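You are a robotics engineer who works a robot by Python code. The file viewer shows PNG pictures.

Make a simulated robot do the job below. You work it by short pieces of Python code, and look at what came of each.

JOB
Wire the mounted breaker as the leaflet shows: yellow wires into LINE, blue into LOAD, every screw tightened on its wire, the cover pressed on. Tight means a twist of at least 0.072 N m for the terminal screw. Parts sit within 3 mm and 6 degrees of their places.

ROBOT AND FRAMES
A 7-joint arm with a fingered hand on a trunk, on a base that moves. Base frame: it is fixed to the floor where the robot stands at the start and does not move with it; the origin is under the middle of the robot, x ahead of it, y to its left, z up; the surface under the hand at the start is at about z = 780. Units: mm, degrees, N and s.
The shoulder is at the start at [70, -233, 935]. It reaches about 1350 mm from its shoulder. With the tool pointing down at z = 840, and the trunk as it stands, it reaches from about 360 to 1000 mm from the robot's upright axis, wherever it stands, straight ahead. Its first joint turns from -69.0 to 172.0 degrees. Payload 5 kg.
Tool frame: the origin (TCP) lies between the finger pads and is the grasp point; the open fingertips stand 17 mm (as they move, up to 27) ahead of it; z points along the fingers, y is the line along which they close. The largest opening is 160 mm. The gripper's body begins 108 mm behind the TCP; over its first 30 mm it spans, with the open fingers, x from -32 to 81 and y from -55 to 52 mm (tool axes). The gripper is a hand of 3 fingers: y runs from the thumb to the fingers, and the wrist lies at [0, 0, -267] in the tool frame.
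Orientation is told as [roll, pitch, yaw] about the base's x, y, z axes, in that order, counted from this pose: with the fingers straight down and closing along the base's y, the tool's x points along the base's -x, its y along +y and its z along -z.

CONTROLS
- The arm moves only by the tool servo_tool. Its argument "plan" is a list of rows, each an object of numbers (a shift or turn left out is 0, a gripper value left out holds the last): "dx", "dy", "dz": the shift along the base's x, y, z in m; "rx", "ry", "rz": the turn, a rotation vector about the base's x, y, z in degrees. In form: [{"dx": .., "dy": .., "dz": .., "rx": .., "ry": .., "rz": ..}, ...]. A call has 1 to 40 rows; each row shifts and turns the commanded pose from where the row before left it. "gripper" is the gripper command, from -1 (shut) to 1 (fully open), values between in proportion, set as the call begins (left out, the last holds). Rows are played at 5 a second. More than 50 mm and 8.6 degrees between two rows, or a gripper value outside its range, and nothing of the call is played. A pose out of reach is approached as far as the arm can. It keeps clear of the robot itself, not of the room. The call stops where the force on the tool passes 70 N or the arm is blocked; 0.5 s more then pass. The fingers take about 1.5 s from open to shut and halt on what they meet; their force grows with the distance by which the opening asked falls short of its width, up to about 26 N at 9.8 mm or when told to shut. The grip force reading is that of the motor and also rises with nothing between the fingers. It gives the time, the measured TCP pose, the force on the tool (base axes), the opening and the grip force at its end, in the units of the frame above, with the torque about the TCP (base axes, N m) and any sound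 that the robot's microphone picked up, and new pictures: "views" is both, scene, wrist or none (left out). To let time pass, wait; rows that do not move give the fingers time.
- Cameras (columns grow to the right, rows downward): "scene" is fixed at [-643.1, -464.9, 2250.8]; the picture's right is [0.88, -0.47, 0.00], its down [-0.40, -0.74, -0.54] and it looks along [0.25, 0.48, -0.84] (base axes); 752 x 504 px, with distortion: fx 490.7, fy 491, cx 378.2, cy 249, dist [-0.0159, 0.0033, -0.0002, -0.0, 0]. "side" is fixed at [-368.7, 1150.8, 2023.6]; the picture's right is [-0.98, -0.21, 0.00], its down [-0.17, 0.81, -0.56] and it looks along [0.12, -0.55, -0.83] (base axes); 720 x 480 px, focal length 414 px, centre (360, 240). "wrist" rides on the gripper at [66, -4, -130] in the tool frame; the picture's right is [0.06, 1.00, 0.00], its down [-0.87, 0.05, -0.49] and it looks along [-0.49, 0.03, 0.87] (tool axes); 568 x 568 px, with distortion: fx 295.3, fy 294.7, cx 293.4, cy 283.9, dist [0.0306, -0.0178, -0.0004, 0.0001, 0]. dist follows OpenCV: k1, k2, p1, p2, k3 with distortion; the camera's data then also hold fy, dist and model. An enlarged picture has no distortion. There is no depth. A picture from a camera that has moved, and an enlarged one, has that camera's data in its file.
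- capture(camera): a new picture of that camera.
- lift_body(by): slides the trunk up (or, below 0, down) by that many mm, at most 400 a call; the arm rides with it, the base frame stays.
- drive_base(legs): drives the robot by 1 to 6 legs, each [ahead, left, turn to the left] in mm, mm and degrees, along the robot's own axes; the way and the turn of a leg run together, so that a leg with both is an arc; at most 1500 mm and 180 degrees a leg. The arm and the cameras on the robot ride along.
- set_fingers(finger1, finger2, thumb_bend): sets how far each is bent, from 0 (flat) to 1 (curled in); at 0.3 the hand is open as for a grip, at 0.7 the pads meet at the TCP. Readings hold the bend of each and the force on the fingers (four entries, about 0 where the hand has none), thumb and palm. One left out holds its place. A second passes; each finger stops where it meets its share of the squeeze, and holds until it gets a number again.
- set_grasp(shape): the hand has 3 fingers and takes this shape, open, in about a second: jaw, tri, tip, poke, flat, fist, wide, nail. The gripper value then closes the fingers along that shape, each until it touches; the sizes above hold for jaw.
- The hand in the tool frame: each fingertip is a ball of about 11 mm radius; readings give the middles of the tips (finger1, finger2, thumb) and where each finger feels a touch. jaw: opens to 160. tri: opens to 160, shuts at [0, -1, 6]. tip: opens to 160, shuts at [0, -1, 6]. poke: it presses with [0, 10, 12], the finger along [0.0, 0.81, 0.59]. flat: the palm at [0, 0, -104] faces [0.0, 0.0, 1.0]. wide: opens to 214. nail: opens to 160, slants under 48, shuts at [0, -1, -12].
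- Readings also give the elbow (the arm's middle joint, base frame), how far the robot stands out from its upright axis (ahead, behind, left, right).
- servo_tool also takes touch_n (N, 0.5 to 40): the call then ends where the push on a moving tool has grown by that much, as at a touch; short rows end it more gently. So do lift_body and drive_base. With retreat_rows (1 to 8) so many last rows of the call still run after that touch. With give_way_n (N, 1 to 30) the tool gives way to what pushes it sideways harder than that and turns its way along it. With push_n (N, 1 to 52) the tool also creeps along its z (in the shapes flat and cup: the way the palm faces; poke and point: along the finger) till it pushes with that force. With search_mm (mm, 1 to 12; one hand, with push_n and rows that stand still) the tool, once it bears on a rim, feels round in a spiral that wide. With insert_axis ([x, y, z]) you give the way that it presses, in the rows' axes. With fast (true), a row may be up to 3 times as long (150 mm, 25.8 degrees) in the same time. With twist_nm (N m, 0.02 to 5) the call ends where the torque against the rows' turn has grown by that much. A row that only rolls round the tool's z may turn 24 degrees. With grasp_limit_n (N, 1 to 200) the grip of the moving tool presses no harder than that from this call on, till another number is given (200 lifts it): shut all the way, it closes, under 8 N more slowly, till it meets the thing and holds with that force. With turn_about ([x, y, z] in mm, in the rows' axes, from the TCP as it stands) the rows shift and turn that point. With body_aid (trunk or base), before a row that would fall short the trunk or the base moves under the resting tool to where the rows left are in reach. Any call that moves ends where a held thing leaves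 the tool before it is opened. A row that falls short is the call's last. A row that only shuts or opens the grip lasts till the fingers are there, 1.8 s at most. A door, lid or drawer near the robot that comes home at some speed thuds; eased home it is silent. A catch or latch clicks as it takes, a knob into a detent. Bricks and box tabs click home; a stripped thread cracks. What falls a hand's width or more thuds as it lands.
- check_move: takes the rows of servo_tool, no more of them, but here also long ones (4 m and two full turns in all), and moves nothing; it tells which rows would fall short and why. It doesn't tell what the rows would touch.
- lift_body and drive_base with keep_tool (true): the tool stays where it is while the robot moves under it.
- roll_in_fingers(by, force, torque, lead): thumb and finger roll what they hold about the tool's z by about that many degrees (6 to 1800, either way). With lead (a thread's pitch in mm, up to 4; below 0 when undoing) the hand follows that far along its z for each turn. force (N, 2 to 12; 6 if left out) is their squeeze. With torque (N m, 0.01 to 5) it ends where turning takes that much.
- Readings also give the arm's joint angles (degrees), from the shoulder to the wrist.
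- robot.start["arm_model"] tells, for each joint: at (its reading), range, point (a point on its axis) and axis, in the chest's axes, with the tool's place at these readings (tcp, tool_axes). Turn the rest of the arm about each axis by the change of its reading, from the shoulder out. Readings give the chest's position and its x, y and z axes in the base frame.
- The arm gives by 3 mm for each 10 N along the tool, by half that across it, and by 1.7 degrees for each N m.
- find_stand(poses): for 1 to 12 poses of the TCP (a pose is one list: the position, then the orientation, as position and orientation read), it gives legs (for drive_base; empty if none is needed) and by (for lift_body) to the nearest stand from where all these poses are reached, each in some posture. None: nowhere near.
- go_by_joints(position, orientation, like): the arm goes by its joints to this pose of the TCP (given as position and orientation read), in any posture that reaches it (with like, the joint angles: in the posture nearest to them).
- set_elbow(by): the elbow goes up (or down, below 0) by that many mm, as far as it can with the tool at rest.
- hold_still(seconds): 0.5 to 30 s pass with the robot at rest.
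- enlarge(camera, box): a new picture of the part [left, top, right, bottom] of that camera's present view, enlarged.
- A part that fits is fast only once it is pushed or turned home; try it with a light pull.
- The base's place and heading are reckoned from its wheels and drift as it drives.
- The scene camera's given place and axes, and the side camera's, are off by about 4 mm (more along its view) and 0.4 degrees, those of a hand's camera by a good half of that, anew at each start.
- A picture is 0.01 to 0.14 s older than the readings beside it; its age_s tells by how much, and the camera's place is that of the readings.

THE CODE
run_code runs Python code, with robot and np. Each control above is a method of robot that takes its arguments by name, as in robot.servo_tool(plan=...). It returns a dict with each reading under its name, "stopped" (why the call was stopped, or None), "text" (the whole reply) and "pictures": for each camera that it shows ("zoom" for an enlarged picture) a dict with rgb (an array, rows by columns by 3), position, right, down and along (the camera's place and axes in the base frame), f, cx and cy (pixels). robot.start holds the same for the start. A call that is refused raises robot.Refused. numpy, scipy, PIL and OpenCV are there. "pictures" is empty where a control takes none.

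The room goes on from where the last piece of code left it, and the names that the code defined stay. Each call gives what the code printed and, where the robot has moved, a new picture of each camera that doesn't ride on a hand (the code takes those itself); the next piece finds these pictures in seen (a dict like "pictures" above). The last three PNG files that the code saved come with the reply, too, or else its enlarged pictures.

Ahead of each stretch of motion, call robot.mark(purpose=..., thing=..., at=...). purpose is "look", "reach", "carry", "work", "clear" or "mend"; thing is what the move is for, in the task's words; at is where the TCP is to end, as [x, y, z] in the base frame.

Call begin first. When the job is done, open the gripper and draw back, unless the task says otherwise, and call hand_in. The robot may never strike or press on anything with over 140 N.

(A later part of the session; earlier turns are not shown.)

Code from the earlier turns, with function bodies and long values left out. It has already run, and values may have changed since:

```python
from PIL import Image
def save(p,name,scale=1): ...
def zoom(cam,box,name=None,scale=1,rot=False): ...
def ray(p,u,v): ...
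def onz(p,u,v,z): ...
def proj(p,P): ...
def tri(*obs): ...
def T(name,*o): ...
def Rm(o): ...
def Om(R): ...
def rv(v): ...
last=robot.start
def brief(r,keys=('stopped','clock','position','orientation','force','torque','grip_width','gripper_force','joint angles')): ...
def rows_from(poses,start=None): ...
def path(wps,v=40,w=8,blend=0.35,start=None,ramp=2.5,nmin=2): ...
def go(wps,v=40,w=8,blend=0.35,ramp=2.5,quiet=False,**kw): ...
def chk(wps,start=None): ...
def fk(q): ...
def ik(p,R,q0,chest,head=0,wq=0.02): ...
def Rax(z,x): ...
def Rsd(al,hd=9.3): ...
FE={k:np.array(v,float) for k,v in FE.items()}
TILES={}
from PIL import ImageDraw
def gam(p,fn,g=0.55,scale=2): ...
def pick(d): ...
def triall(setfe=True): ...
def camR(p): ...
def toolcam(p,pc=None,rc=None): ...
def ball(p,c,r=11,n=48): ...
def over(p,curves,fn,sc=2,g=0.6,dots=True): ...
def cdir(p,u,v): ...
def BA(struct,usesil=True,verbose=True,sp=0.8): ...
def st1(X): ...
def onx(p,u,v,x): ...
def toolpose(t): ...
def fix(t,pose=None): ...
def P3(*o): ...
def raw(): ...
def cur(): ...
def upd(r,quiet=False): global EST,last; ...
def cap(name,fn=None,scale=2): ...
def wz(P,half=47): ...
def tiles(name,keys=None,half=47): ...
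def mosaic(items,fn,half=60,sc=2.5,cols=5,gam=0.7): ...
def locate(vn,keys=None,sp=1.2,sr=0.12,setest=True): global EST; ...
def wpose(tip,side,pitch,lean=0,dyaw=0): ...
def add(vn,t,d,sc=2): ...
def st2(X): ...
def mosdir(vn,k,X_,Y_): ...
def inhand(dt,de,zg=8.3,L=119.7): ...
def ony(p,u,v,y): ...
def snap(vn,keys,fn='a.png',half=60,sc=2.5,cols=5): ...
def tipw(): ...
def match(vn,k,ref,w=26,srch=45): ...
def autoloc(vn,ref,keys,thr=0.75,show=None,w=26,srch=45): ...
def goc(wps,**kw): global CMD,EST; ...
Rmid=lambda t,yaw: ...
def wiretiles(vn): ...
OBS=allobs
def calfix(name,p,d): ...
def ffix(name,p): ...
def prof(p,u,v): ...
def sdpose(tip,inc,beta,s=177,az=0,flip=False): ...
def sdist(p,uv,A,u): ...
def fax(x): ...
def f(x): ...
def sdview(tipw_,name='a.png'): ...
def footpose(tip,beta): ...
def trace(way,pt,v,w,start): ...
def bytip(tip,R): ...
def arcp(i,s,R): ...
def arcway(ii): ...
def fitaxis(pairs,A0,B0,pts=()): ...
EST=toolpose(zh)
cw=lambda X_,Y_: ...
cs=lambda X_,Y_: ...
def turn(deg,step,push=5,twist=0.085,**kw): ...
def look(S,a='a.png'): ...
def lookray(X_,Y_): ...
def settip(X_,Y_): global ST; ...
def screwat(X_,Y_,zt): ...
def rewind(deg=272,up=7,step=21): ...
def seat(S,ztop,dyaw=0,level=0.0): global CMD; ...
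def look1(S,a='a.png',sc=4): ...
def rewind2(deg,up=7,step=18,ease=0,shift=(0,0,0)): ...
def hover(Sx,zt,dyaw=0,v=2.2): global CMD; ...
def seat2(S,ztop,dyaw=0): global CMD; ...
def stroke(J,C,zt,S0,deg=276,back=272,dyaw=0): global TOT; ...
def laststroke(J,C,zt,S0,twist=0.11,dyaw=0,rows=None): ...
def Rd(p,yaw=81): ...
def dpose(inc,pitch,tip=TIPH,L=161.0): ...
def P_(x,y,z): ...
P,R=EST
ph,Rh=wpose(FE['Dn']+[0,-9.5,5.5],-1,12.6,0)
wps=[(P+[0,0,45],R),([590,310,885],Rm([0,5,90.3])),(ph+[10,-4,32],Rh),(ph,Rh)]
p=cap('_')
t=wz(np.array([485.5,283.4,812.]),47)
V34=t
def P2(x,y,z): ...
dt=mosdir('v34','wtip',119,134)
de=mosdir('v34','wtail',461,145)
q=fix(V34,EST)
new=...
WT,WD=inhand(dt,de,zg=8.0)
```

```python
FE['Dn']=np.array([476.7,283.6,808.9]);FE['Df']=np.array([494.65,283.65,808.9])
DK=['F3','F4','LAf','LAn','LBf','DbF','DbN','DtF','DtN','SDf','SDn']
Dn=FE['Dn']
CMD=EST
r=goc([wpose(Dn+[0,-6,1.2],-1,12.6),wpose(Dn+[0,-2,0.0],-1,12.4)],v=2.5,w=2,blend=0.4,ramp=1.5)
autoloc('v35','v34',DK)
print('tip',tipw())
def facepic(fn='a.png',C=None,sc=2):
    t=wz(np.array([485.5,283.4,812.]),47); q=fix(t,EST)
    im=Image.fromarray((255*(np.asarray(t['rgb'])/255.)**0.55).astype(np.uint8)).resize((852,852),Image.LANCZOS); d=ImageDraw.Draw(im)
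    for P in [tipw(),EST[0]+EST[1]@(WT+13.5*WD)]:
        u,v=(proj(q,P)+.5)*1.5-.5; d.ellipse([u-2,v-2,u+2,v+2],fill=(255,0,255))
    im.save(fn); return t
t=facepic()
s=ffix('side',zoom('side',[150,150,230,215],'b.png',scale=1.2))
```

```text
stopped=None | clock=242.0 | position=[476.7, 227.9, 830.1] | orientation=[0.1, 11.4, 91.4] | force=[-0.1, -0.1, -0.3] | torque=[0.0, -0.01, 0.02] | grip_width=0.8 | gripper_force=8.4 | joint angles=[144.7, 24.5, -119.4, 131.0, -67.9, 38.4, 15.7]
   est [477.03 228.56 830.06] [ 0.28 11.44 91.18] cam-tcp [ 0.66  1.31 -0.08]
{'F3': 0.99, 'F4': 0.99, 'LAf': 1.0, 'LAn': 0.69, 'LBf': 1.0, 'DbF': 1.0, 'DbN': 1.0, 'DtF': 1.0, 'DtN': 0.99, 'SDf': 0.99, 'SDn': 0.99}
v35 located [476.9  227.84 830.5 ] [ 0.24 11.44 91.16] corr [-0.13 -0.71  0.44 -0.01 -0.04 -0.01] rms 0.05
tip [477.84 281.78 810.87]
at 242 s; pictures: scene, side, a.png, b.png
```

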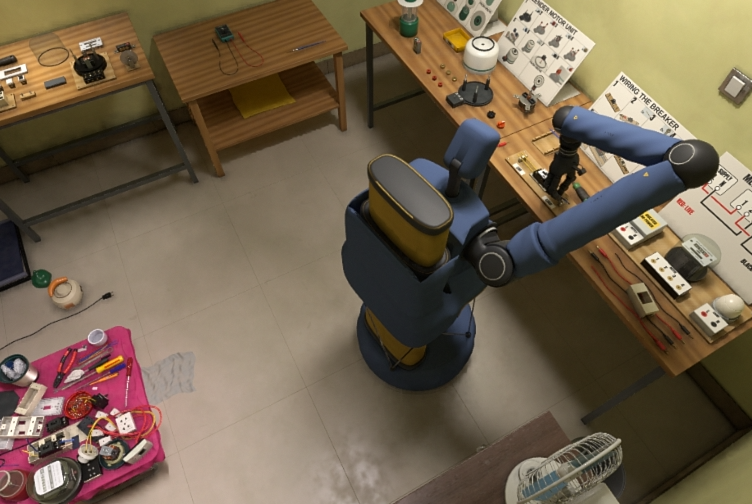

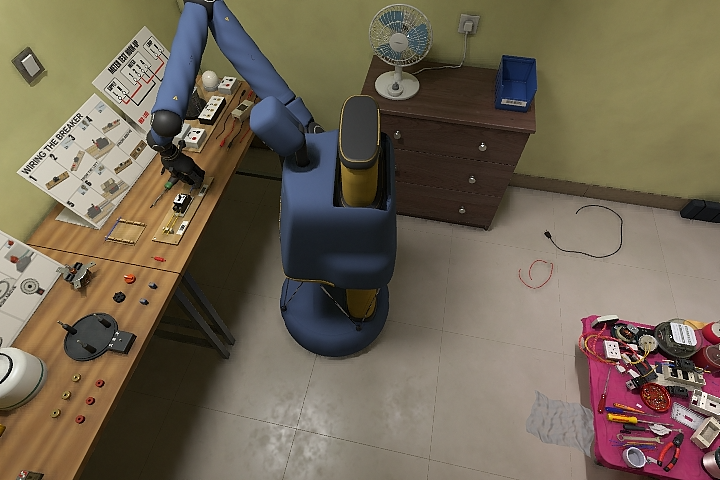

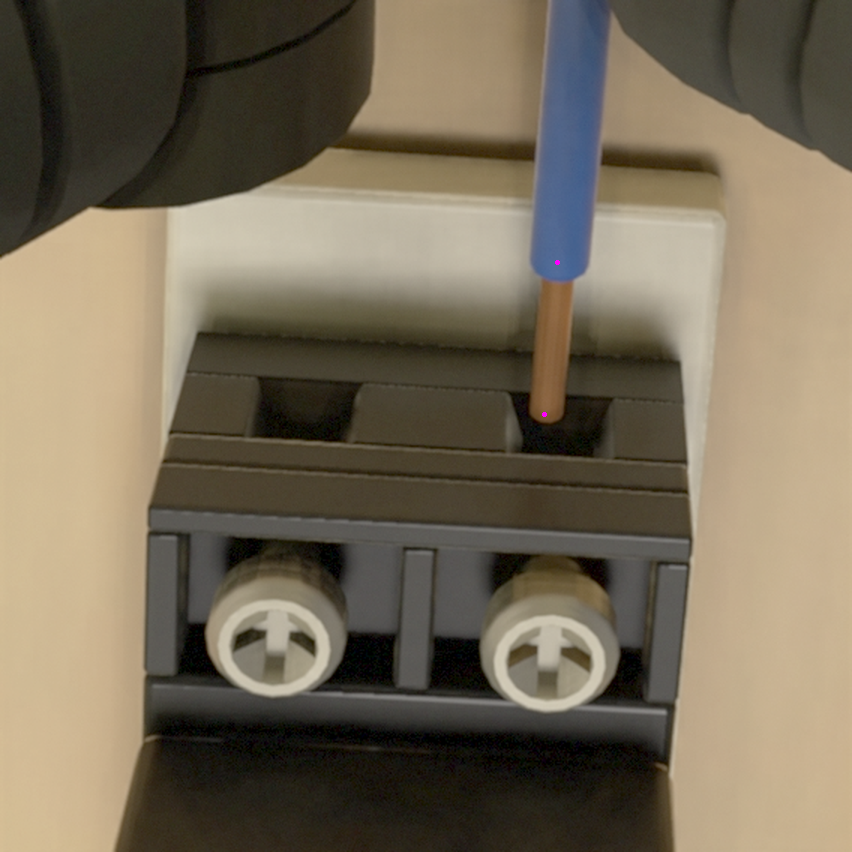

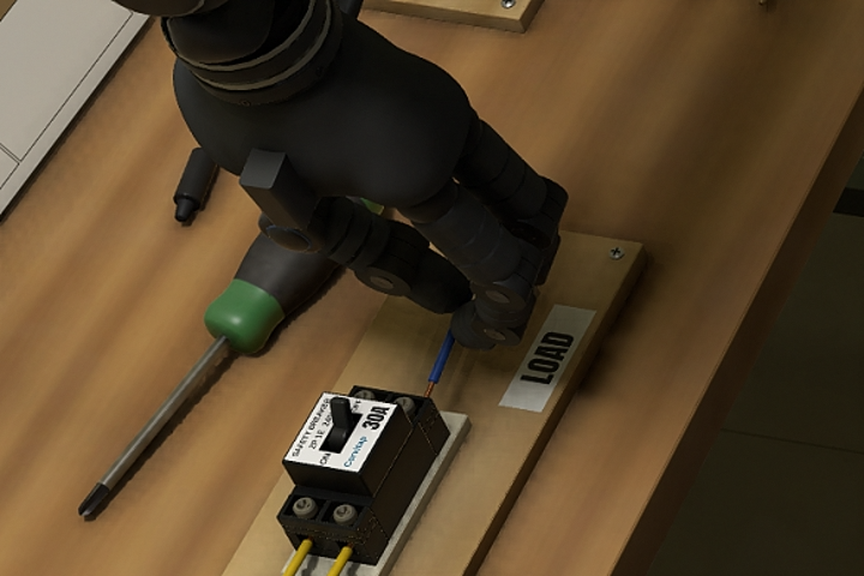

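```python
CMD=EST
r=goc([wpose(Dn+[0,0,0.1],-1,12.0),wpose(Dn+[0,4,-0.3],-1,10.8)],v=1.6,w=1.5,blend=0.4,ramp=1.5,touch_n=3)
autoloc('v36',['v35','v34'],DK)
print('tip',tipw(),r['finger forces']); t=facepic()
```

```text
stopped=None | clock=243.5 | position=[477.0, 233.6, 826.9] | orientation=[0.1, 10.7, 91.7] | force=[0.8, -0.3, 0.9] | torque=[0.0, 0.03, 0.01] | grip_width=0.8 | gripper_force=7.9 | joint angles=[144.7, 24.3, -119.6, 131.3, -66.6, 37.7, 16.3]
   est [476.49 233.06 826.94] [ 0.02 10.73 91.67] cam-tcp [-1.02 -1.08  0.09]
{'F3': 1.0, 'F4': 0.99, 'LAf': 1.0, 'LAn': 0.7, 'LBf': 1.0, 'DbF': 1.0, 'DbN': 1.0, 'DtF': 1.0, 'DtN': 1.0, 'SDf': 1.0, 'SDn': 1.0}
v36 located [476.17 232.76 826.98] [ 0.01 10.74 91.58] corr [-0.32 -0.3   0.03 -0.01 -0.01 -0.08] rms 0.06
tip [476.74 286.94 808.02] [2.8, 3.2, 0.0, 0.0, 6.1, 0.0]
at 244 s; pictures: scene, side, a.png
```

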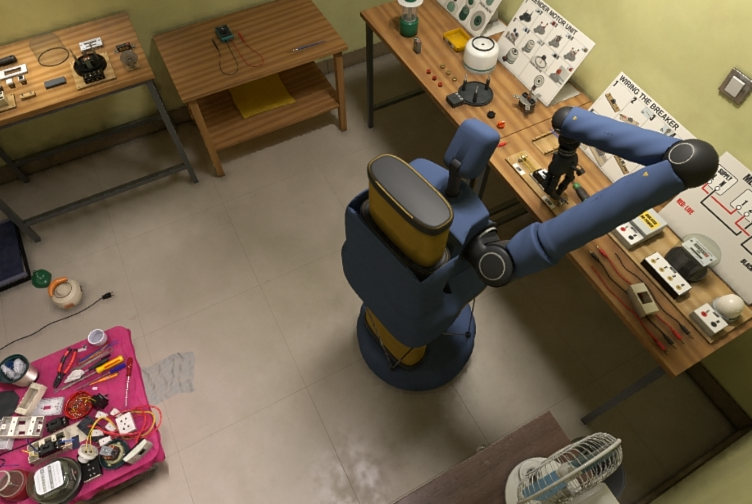

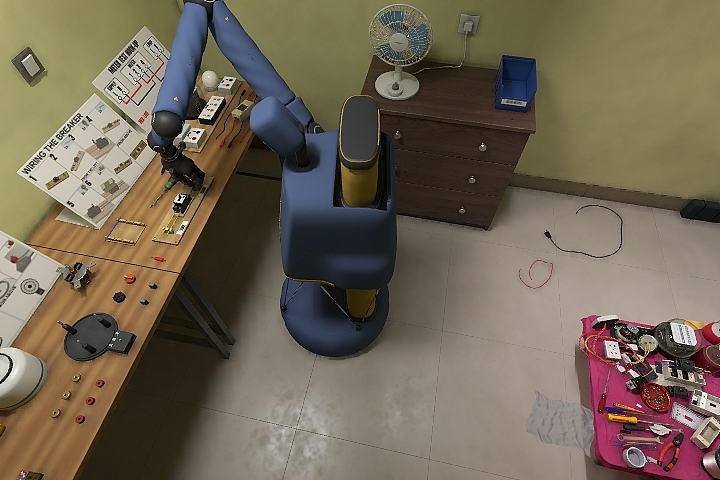

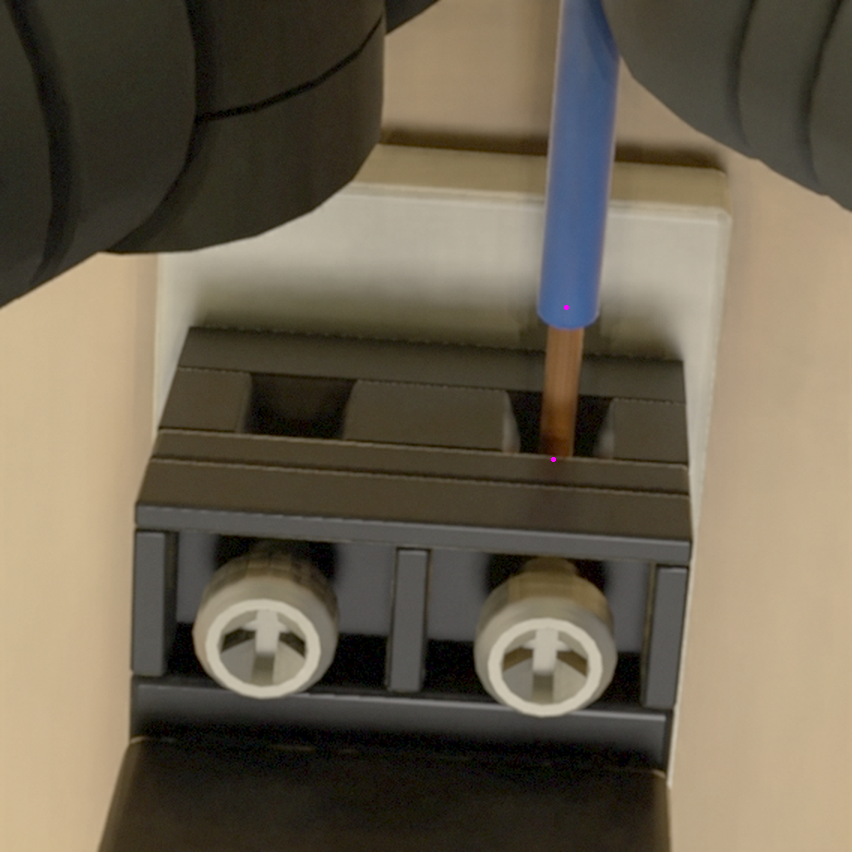

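```python
CMD=EST
r=goc([wpose(Dn+[0,6,-0.6],-1,7.0),wpose(Dn+[0,9.5,-0.7],-1,0.8)],v=2.2,w=1.8,blend=0.4,ramp=1.5,touch_n=3)
autoloc('v37',['v36','v35'],DK)
print('tip',tipw(),'tail',tipw()+EST[1]@WD*119.7,r['finger forces'],r['touch']); t=facepic()
p=cap('_'); Image.fromarray(np.asarray(p['rgb']).astype(np.uint8)).save('b.png')
```

```text
stopped=None | clock=245.4 | position=[476.4, 237.5, 817.4] | orientation=[0.0, 0.1, 91.3] | force=[-0.6, -0.2, 2.1] | torque=[0.01, -0.03, 0.03] | grip_width=0.9 | gripper_force=7.7 | joint angles=[142.8, 32.5, -118.1, 134.2, -61.7, 32.9, 18.1]
   est [476.3  237.79 817.38] [ 0.04  0.13 91.33] cam-tcp [-0.2   0.59 -0.05]
{'F3': 0.98, 'F4': 0.98, 'LAf': 0.98, 'LBf': 0.99, 'DbF': 0.86, 'DbN': 0.99, 'DtF': 0.99, 'DtN': 1.0, 'SDf': 0.84, 'SDn': 0.84}
v37 located [475.18 236.88 817.08] [ 0.1   0.21 91.22] corr [-1.11 -0.92 -0.3  -0.08  0.06 -0.1 ] rms 0.88
tip [476.03 293.61 808.33] tail [476.39 173.92 809.9 ] [3.0, 3.7, 0.0, 0.0, 7.1, 0.0] [[14.6, 2.3, 8.4], [-14.3, 1.5, 8.4], [-0.1, -2.1, 7.4]]
at 245 s; pictures: scene, side, a.png, b.png
```

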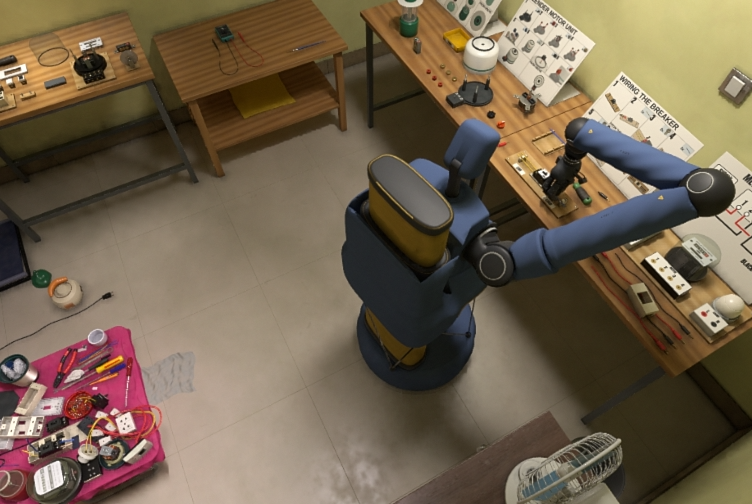

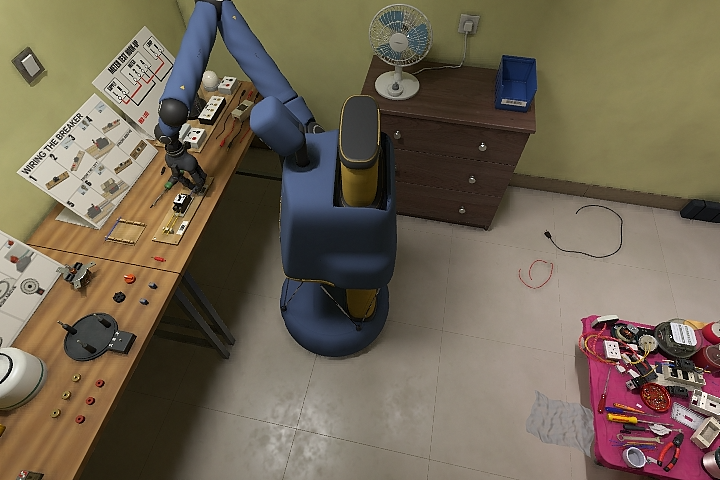

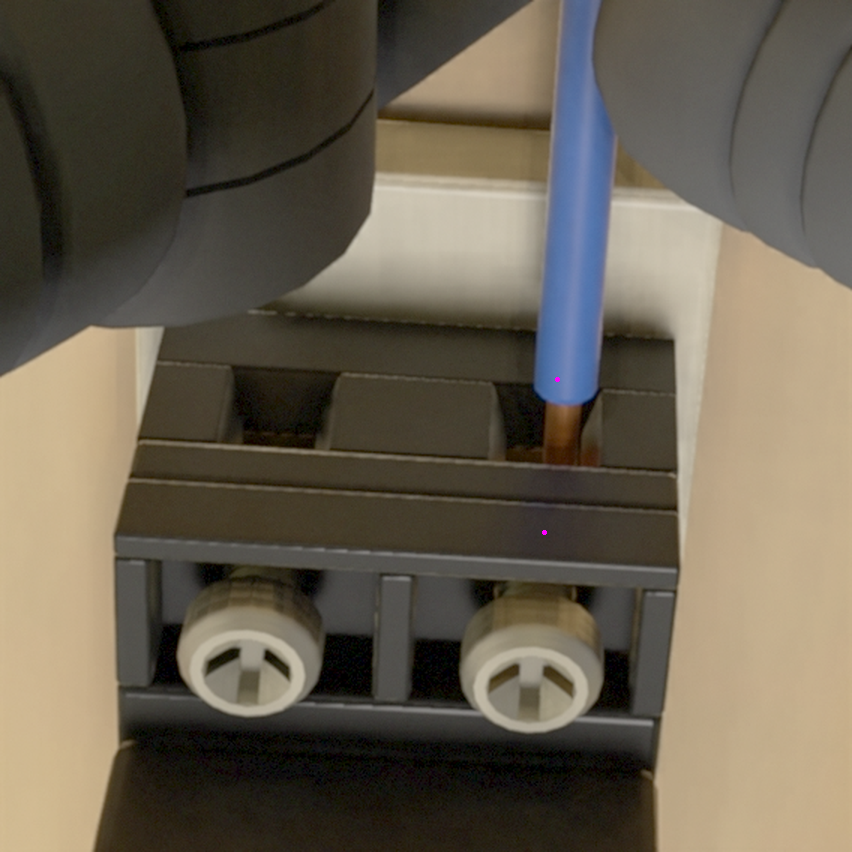

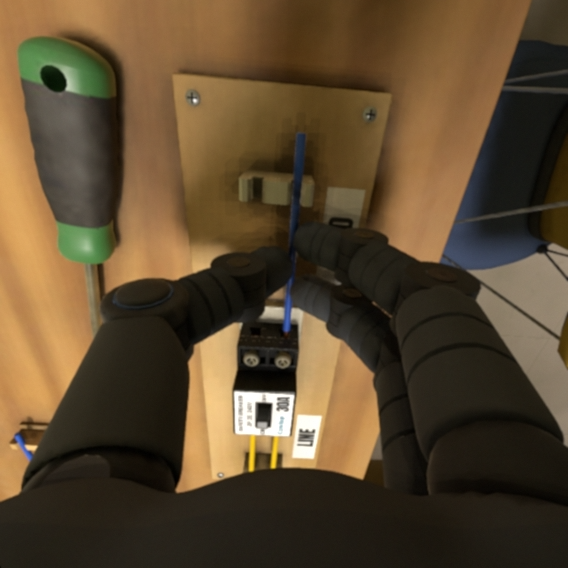

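```python
del OBS[('v37','DbF')]
locate('v37'); print('tip',tipw(),'tail',tipw()+EST[1]@WD*119.7)
tc=wz(np.array([486,198,810.]),47); Image.fromarray((255*(np.asarray(tc['rgb'])/255.)**0.7).astype(np.uint8)).resize((700,700),Image.LANCZOS).save('b.png')
```

```text
v37 located [475.21 236.9  817.12] [ 0.05  0.2  91.21] corr [-1.09 -0.9  -0.26 -0.06  0.01 -0.12] rms 0.13
tip [476.07 293.63 808.38] tail [476.4  173.94 809.93]
at 245 s; pictures: b.png
```

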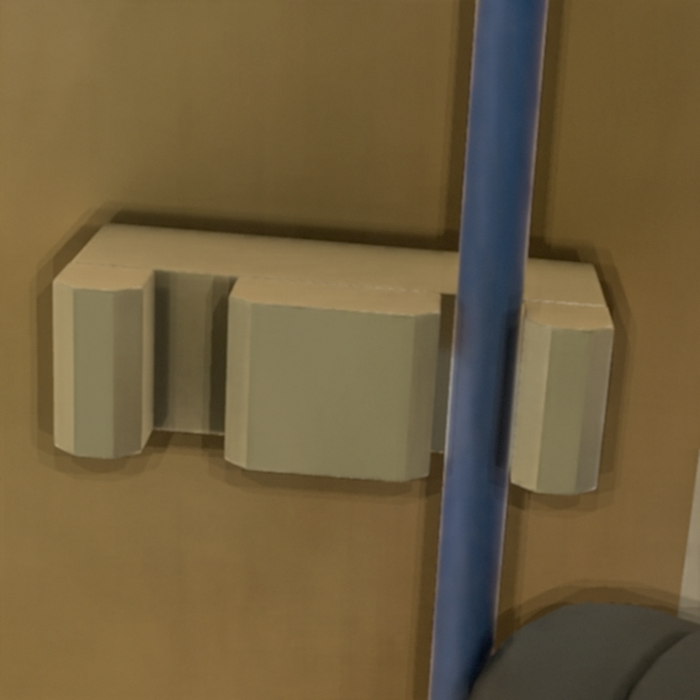

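```python
robot.mark(purpose='work',thing='blue wire',at=[476,240,817])
CMD=EST; P,R=EST
r=goc([(P+[0.6,1.5,-0.1],R),(P+[0.8,5.5,-0.2],R)],v=0.7,w=1,blend=0.4,ramp=1,touch_n=2.5)
autoloc('v38',['v37'],[k for k in DK if k!='DbF'])
print('tip',tipw(),r['finger forces'],r['touch']); t=facepic(); wiretiles('v38')
```

```text
stopped=stopped in row 9: the force on the tool changed by as much as was asked; the commanded pose now lies on the row's line, as far along as the tool got | clock=247.8 | position=[476.6, 240.3, 817.3] | orientation=[0.0, 0.0, 91.3] | force=[0.1, -1.4, 2.3] | torque=[-0.04, 0.03, 0.0] | grip_width=1.1 | gripper_force=8.2 | joint angles=[142.6, 32.3, -117.9, 134.0, -61.6, 32.9, 18.2]
   est [476.48 241.02 817.16] [ 0.02  0.07 91.3 ] cam-tcp [-0.25  1.43 -0.28]
{'F3': 1.0, 'F4': 0.99, 'LAf': 1.0, 'LBf': 1.0, 'DbN': 1.0, 'DtF': 1.0, 'DtN': 1.0, 'SDf': 1.0, 'SDn': 0.99}
v38 located [476.07 239.85 817.41] [ 0.03  0.1  91.19] corr [-0.41 -1.16  0.25 -0.03  0.   -0.11] rms 0.11
tip [476.96 296.6  808.77] [3.2, 3.3, 0.0, 0.0, 6.6, 0.1] [[14.7, 3.0, 7.9], [-14.6, 1.3, 7.7], [0.0, -2.4, 8.0]]
at 248 s; pictures: scene, side, a.png, c.png
```

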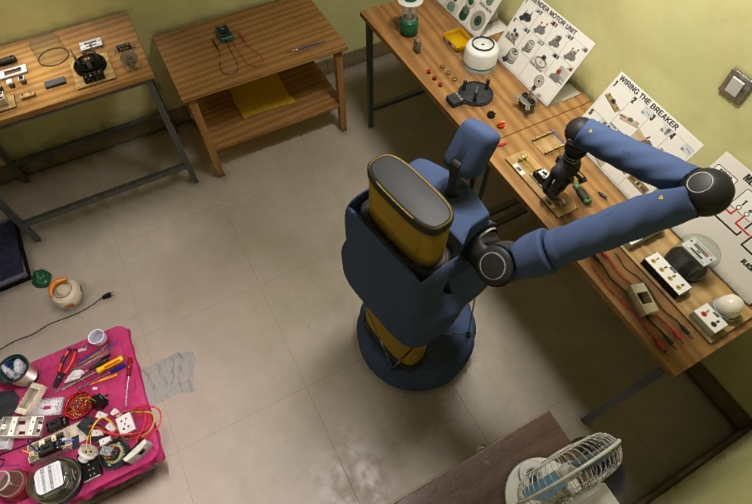

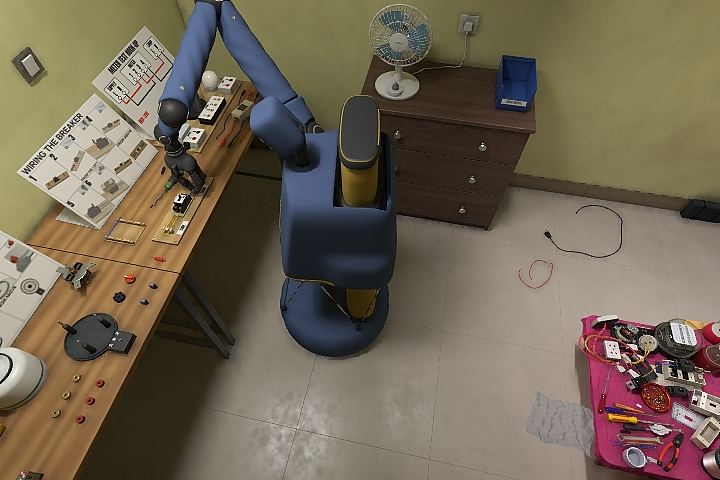

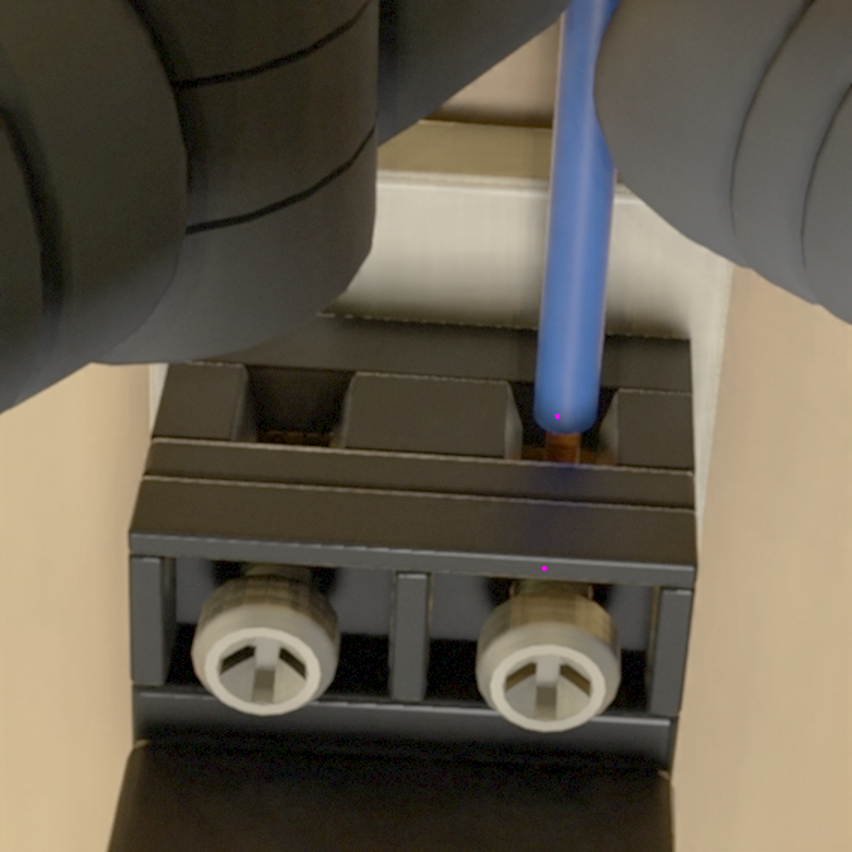

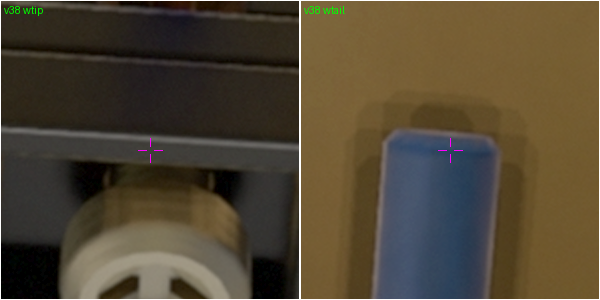

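```python
robot.mark(purpose='clear',thing='blue wire',at=[476,240,850])
P,R=EST
rows=[{}]+path([(P+[0,0,30],R)],9,3,ramp=2)[:-1]
got=np.array([sum(r_.get(k,0) for r_ in rows) for k in('dx','dy','dz')])*1000
WT=np.array([-57,-0.9,8.5]);WD=np.array([1.,0,0]); FE['b2t']=np.array([689.6,538.0,796.5])
pg,Rg=wpose(FE['b2t'],-1,0,6,dyaw=-0.05); print(pg,Om(Rg),got)
r=robot.servo_tool(plan=[{}]+path([(P+[0,0,34],R),(P+[14,2,62],R)],10,3,0.45,ramp=2),gripper=-0.9); upd(r)
autoloc('v39',['v38','v37','v34'],DK); t=facepic()
TILES['v39']['te']=wz(np.array([477,176.8,808.4])); FE['te']=np.array([477,176.8,808.4]); mosaic([('v39','te')],'c.png',half=75,sc=2)
```

```text
[688.12 480.99 804.86] [-6.   -0.   90.31] [ 0.    0.   28.12]
stopped=None | clock=250.5 | position=[491.3, 242.2, 877.5] | orientation=[0.0, 0.0, 91.3] | force=[-0.4, 0.0, -0.2] | torque=[-0.02, -0.02, -0.01] | grip_width=7.0 | gripper_force=0.2 | joint angles=[146.5, 32.4, -116.9, 129.4, -64.7, 39.6, 13.7]
   est [491.07 241.86 877.58] [ 0.   -0.05 91.18] cam-tcp [-0.46 -0.67  0.16]
{'F3': 0.82, 'F4': 0.97, 'LAf': 0.8, 'LAn': 0.75, 'LBf': 0.98, 'DbF': 0.75, 'DbN': 0.78, 'DtF': 0.81, 'DtN': 0.48, 'SDf': 0.95, 'SDn': 0.31}
v39 located [490.05 241.36 877.76] [ 0.11 -0.17 91.22] corr [-1.03 -0.5   0.17  0.11  0.11  0.04] rms 2.64
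at 251 s; pictures: scene, side, a.png, c.png
```

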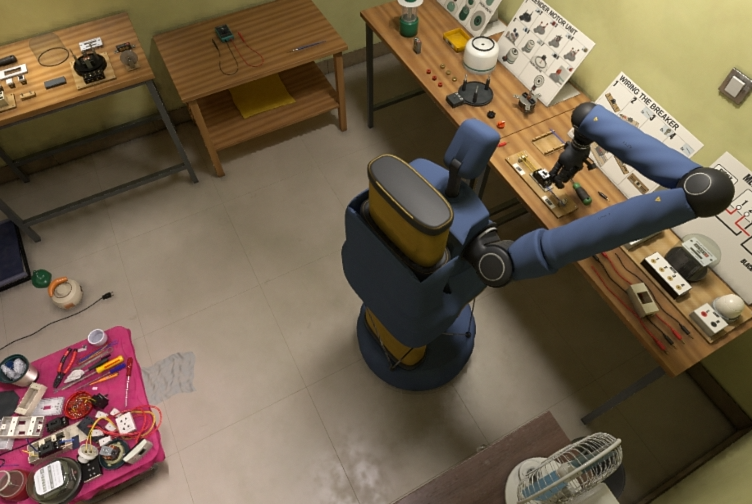

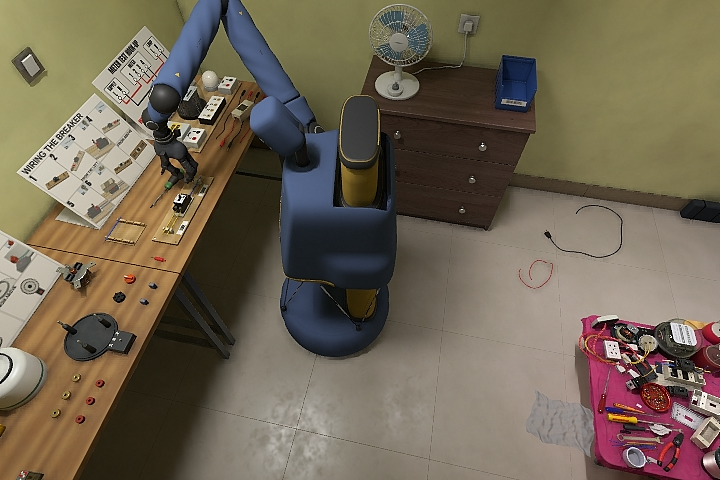

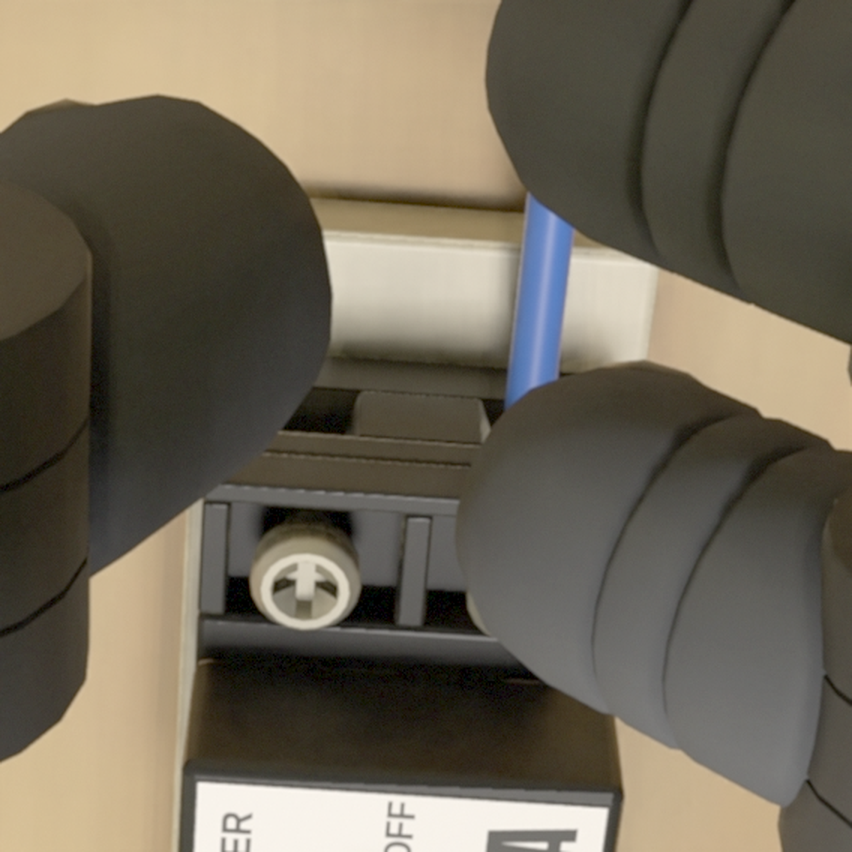

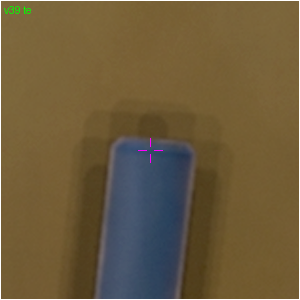

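```python
robot.mark(purpose='reach',thing='second blue wire',at=[688,481,805])
up=-Rg[:,2]
r=go([([575,290,895],Rm([-2,0,91])),(pg+up*55+[-4,-16,0],Rg),(pg+up*22,Rg)],v=38,w=8,blend=0.45); CMD=(pg+up*22,Rg)
autoloc('v40',['v31','v11','v12','v32'],['b2e','F1'],show='c.png')
FE['b2t']=np.array([689.6,538.0,796.5])
TILES['v40']['b2t']=wz(FE['b2t']); mosaic([('v40',k) for k in TILES['v40']],'c.png',half=60,sc=2)
p=cap('_'); Image.fromarray(np.asarray(p['rgb']).astype(np.uint8)).save('a.png')
```

```text
stopped=None | clock=253.3 | position=[685.8, 481.3, 826.4] | orientation=[-6.0, 0.4, 90.5] | force=[-0.6, -0.4, 0.2] | torque=[0.0, -0.03, 0.0] | grip_width=7.0 | gripper_force=0.2 | joint angles=[132.7, 5.9, -121.1, 94.7, -62.1, 34.1, 6.5]
   est [685.55 483.02 826.66] [-5.97  0.41 90.47] cam-tcp [-0.5   3.45  0.52]
{'b2e': 0.91}
at 253 s; pictures: scene, side, c.png, a.png
```

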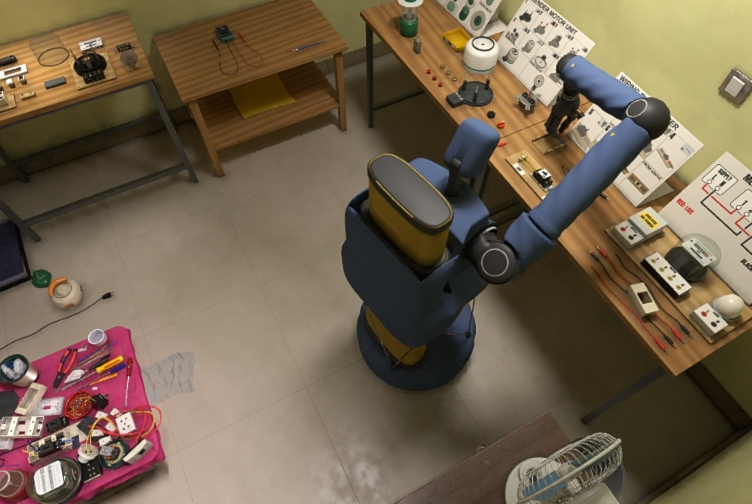

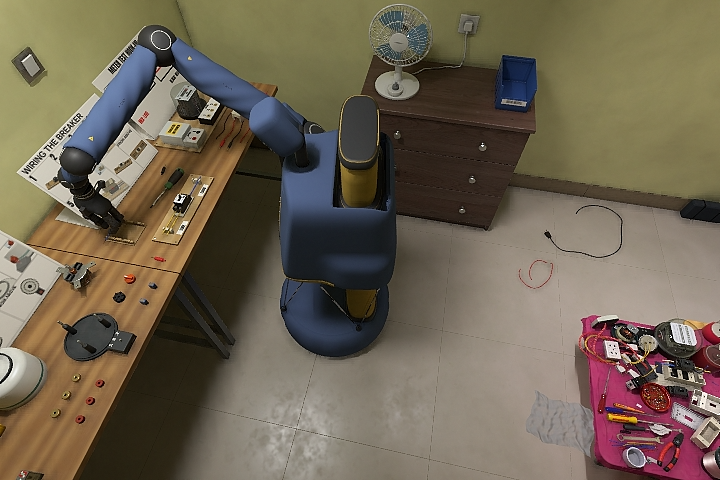

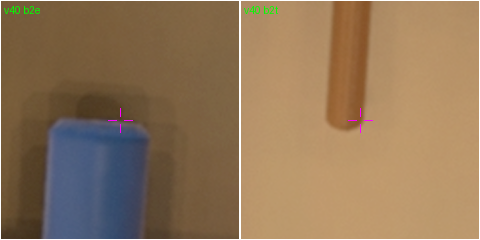

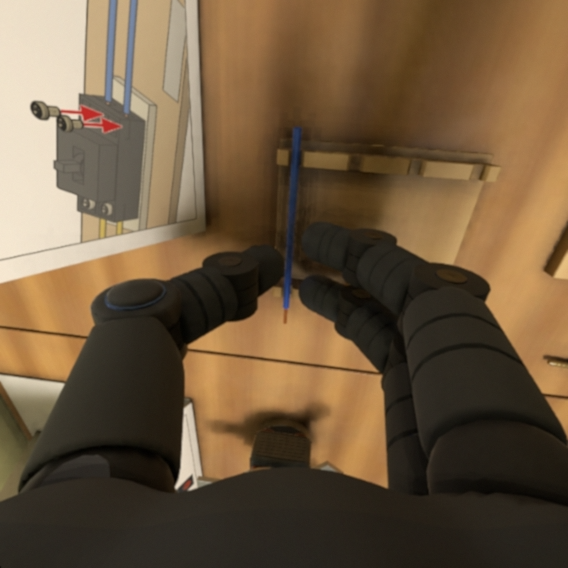

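```python
pick({('v40','b2e'):(99,128),('v40','b2t'):(344,121)})
locate('v40')
r=go([(pg,Rg)],v=9,w=3,ramp=1.5); CMD=(pg,Rg)
autoloc('v41',['v40'],['b2e','b2t'],show='c.png')
d_=EST[0]-pg; print('off',d_)
if abs(d_[0])<1.6 and abs(d_[2])<1.6:
    r=robot.servo_tool(plan=[{}],gripper=-1,grasp_limit_n=8); upd(r); print(r['finger forces'],r['fingertips'],r['touch'])
    autoloc('v42',['v41'],['b2e','b2t'],show='c.png')
```

```text
v40 located [684.67 482.68 826.82] [-5.96  0.41 90.49] corr [-0.88 -0.34  0.16 -0.    0.    0.02] rms 0.02
stopped=None | clock=254.4 | position=[691.2, 479.9, 804.8] | orientation=[-6.2, -0.2, 90.5] | force=[0.6, 0.0, -0.3] | torque=[0.03, -0.02, 0.01] | grip_width=7.0 | gripper_force=0.0 | joint angles=[131.2, 6.6, -121.2, 95.6, -61.3, 31.8, 7.1]
   est [691.1  480.74 805.29] [-6.09 -0.23 90.36] cam-tcp [-0.21  1.68  0.98]
{'b2e': 0.94, 'b2t': 0.99}
v41 located [689.02 480.22 805.45] [-6.09 -0.23 90.41] corr [-2.08 -0.52  0.16 -0.    0.    0.05] rms 0.05
off [ 0.9  -0.77  0.59]
stopped=None | clock=255.4 | position=[690.8, 479.9, 805.1] | orientation=[-6.2, -0.2, 90.5] | force=[-1.6, 0.3, 0.5] | torque=[-0.01, 0.05, 0.02] | grip_width=0.1 | gripper_force=8.0 | joint angles=[131.2, 6.6, -121.2, 95.6, -61.2, 31.9, 7.1]
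   est [690.65 480.72 805.55] [-6.07 -0.25 90.41] cam-tcp [-0.3   1.64  0.9 ]
[2.9, 3.4, 0.0, 0.0, 4.8, 0.1] [[14.8, 10.8, 6.2], [-15.3, 10.5, 7.4], [-0.5, -11.0, 3.7]] [[15.2, 1.8, 8.3], [-15.2, 2.3, 8.5], [-0.2, -1.7, 8.9]]
{'b2e': 0.99, 'b2t': 1.0}
v42 located [688.57 480.13 805.78] [-6.07 -0.25 90.46] corr [-2.08 -0.59  0.23 -0.    0.    0.05] rms 0.05
at 255 s; pictures: scene, side, c.png
```

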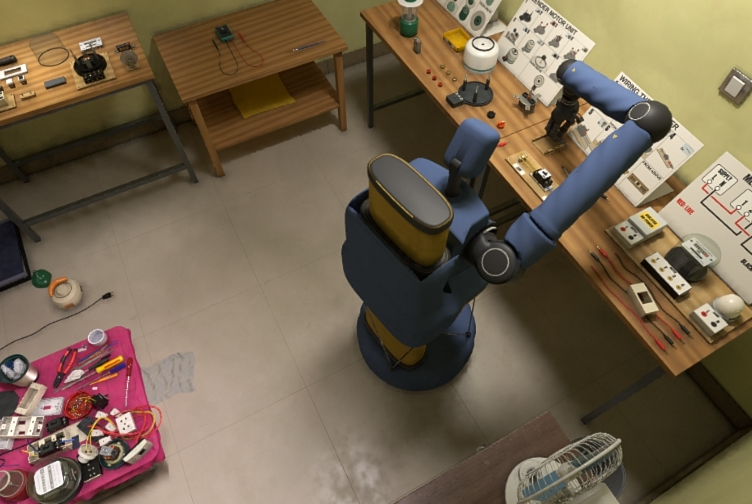

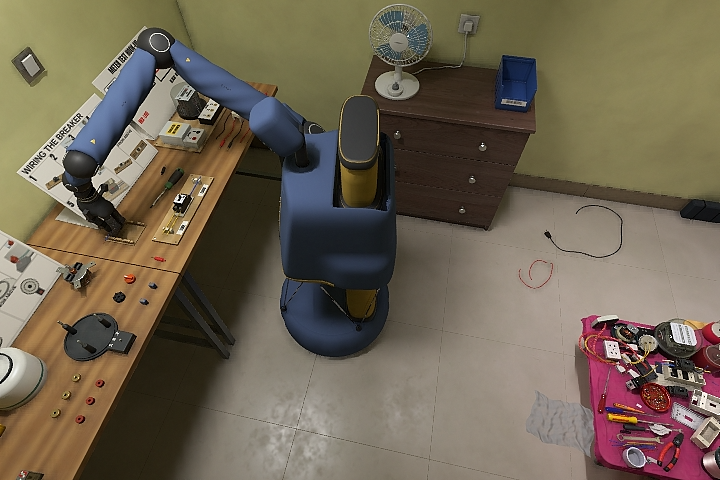

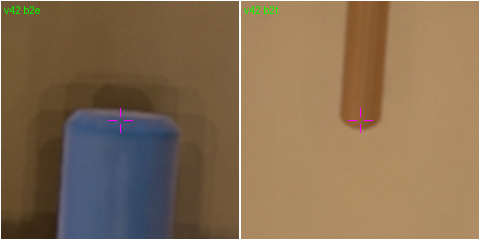

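```python
P,R=EST; WT=R.T@(FE['b2t']-P); WD=R.T@(FE['b2e']-FE['b2t']); WD/=np.linalg.norm(WD); print(WT,WD)
WT=np.array([WT[0],-1.0,8.6]);WD=np.array([1.,0,0])
Df=FE['Df']; LN=-30
ph,Rh=wpose(Df+[0,-7.5,5.0],-1,11.5,LN); print(ph,Om(Rh))
wps=[(P+[-3,0,48],R),([610,310,890],Rm([12,5,90.3])),(ph+[16,-3,36],Rh),(ph,Rh)]
r=chk(wps+[wpose(Df+[0,13,-0.6],-1,2.2,LN)])
if 'every row' in r['text']:
    robot.mark(purpose='carry',thing='second blue wire',at=[499,239,818])
    r=go(wps,v=30,w=6,blend=0.45,ramp=3); CMD=(ph,Rh)
    autoloc('v43',['v34','v36','v38','v30'],DK,show='b.png')
    t=facepic(); wiretiles('v43')
```

```text
[-57.82  -0.48   9.64] [ 1.  0. -0.]
[498.43 221.1  833.21] [30.   11.5  90.36]
every row is in reach
fingertips at the last pose, as now bent (base frame): [[488.0, 225.0, 819.0], [488.0, 255.0, 816.0], [508.0, 239.0, 809.0]]
stopped=None | clock=259.3 | position=[499.0, 221.4, 832.4] | orientation=[30.0, 11.8, 90.4] | force=[0.5, -0.7, -0.4] | torque=[0.01, 0.0, 0.01] | grip_width=0.1 | gripper_force=7.6 | joint angles=[139.5, 21.6, -130.8, 114.4, -69.5, 64.1, -1.8]
   est [498.74 221.79 832.55] [30.01 11.76 90.33] cam-tcp [-0.52  0.79  0.3 ]
{'F3': 0.95, 'F4': 0.95, 'LAf': 0.79, 'LAn': 0.76, 'LBf': 0.75, 'DbF': 0.97, 'DbN': 0.87, 'DtF': 0.79, 'DtN': 0.95, 'SDf': 0.61, 'SDn': 0.72}
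v43 located [497.32 221.36 833.05] [30.11 11.63 90.19] corr [-1.42 -0.43  0.5   0.13  0.1  -0.16] rms 1.46
at 259 s; pictures: scene, side, b.png, a.png, c.png
```

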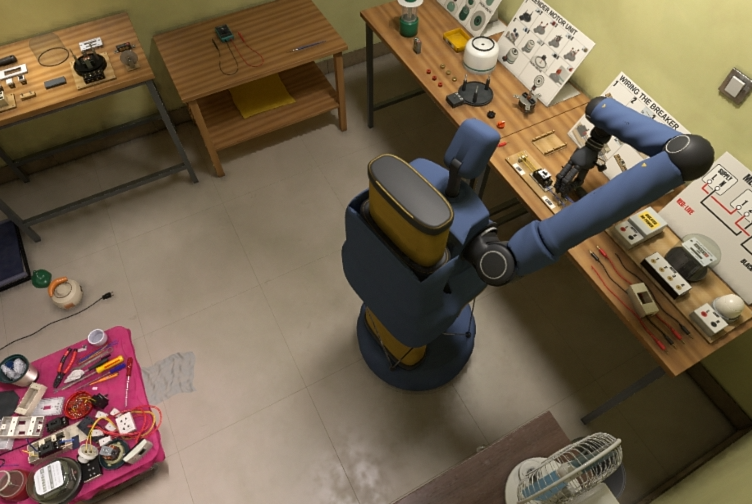

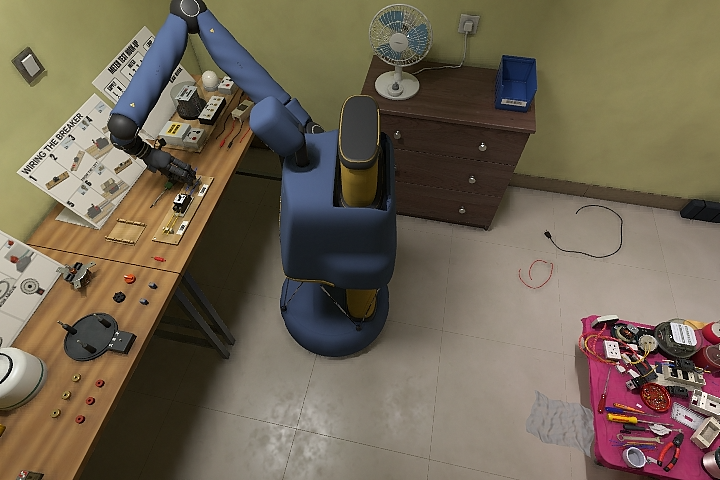

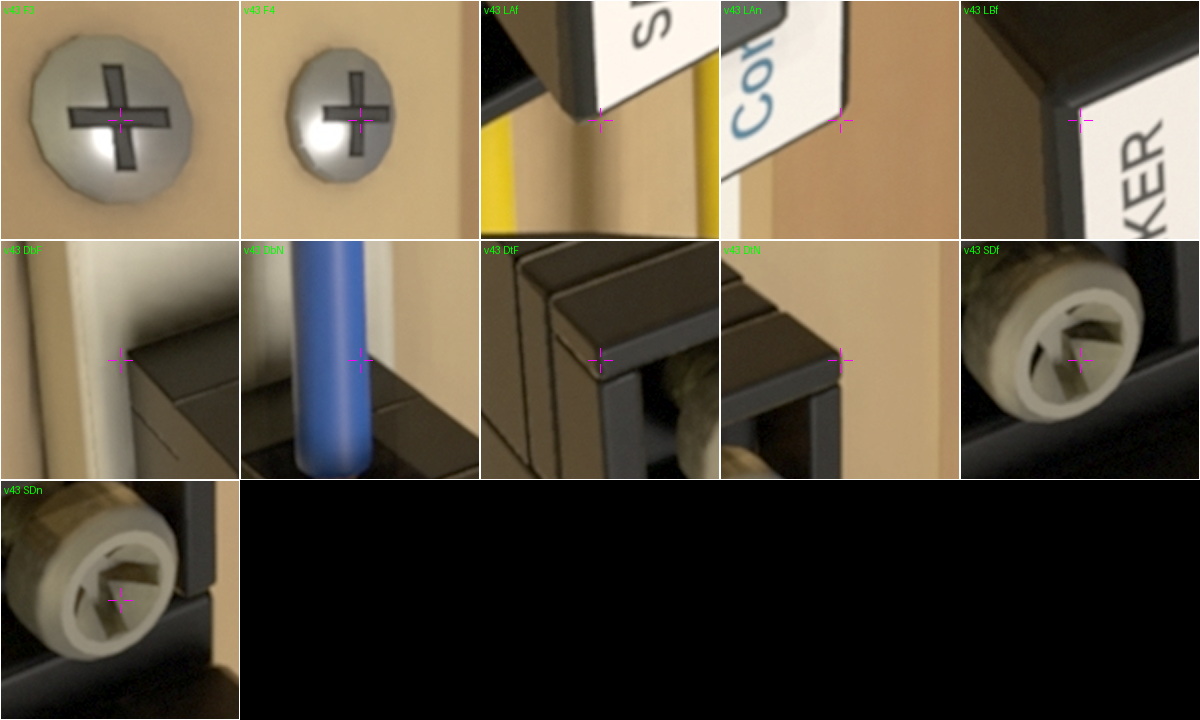

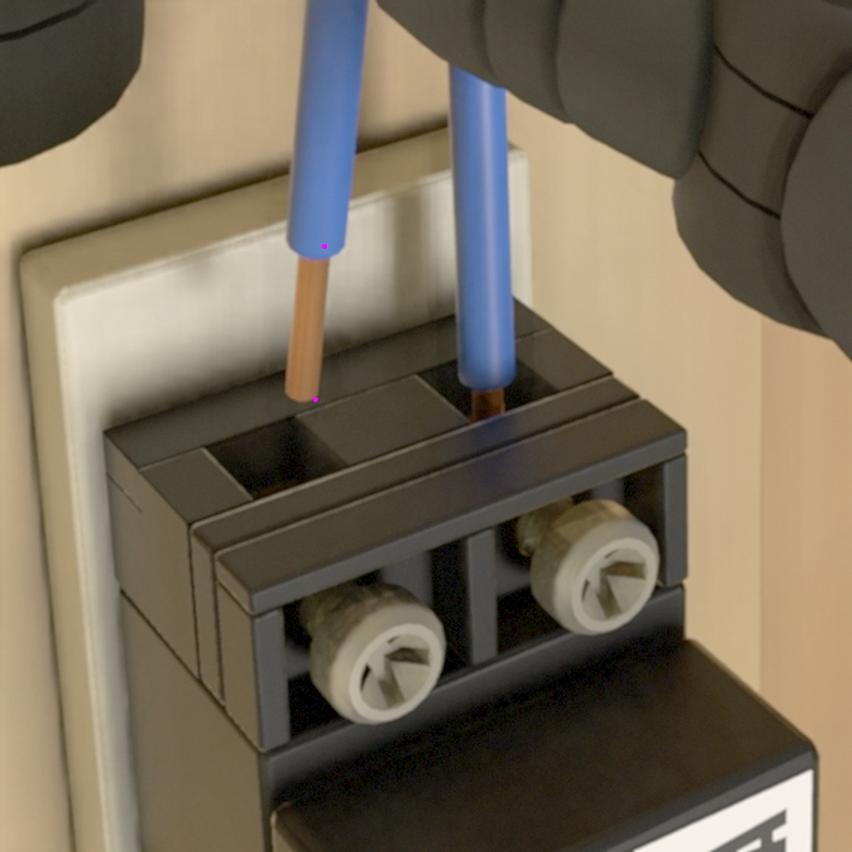

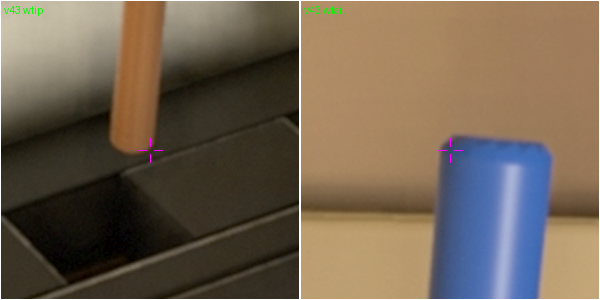

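```python
OBS.pop(('v43','DbN'),None)
dt=mosdir('v43','wtip',131,141); de=mosdir('v43','wtail',495,148)
pick({('v43',k):v for k,v in dict(F3=(119,117),F4=(357,114),LAf=(600,112),LAn=(841,113),LBf=(1080,107),DbF=(127,353),DtF=(601,357),DtN=(840,357),SDf=(1074,347),SDn=(118,590)).items()})
locate('v43')
print(last['fingertips'],last['touch'])
WT,WD=inhand(dt,de,zg=8.8); print(WT,WD,tipw())
s=ffix('side',zoom('side',[160,160,220,205])); im=Image.fromarray((255*(np.asarray(s['rgb'])/255.)**0.7).astype(np.uint8)); im=im.resize((im.width*3//2,im.height*3//2),Image.LANCZOS); d=ImageDraw.Draw(im)
for k in (0,13.5,30,119.7):
    u,v=(proj(s,tipw()+EST[1]@WD*k)+.5)*1.5-.5; d.ellipse([u-2,v-2,u+2,v+2],fill=(255,0,255))
for P in (FE['SDf'],FE['SDn'],FE['F4'],Dn+[0,-20,-0.5]):
    u,v=(proj(s,P)+.5)*1.5-.5; d.ellipse([u-2,v-2,u+2,v+2],fill=(0,255,0))
im.save('b.png')
```

```text
v43 located [497.46 221.69 833.49] [30.01 11.78 90.18] corr [-1.28 -0.1   0.94 -0.02 -0.   -0.15] rms 0.16
[[15.2, 9.9, 6.1], [-15.2, 10.5, 7.0], [-0.5, -11.0, 3.7]] [[15.0, 1.9, 8.9], [-14.7, 0.8, 8.5], [0.1, -2.6, 9.6]]
tip [-57.62  -2.02   9.  ] tail [62.05  0.6   8.58]
[-57.62  -2.02   9.  ] [ 1.    0.02 -0.  ] [494.54 276.29 813.11]
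at 259 s; pictures: b.png
```

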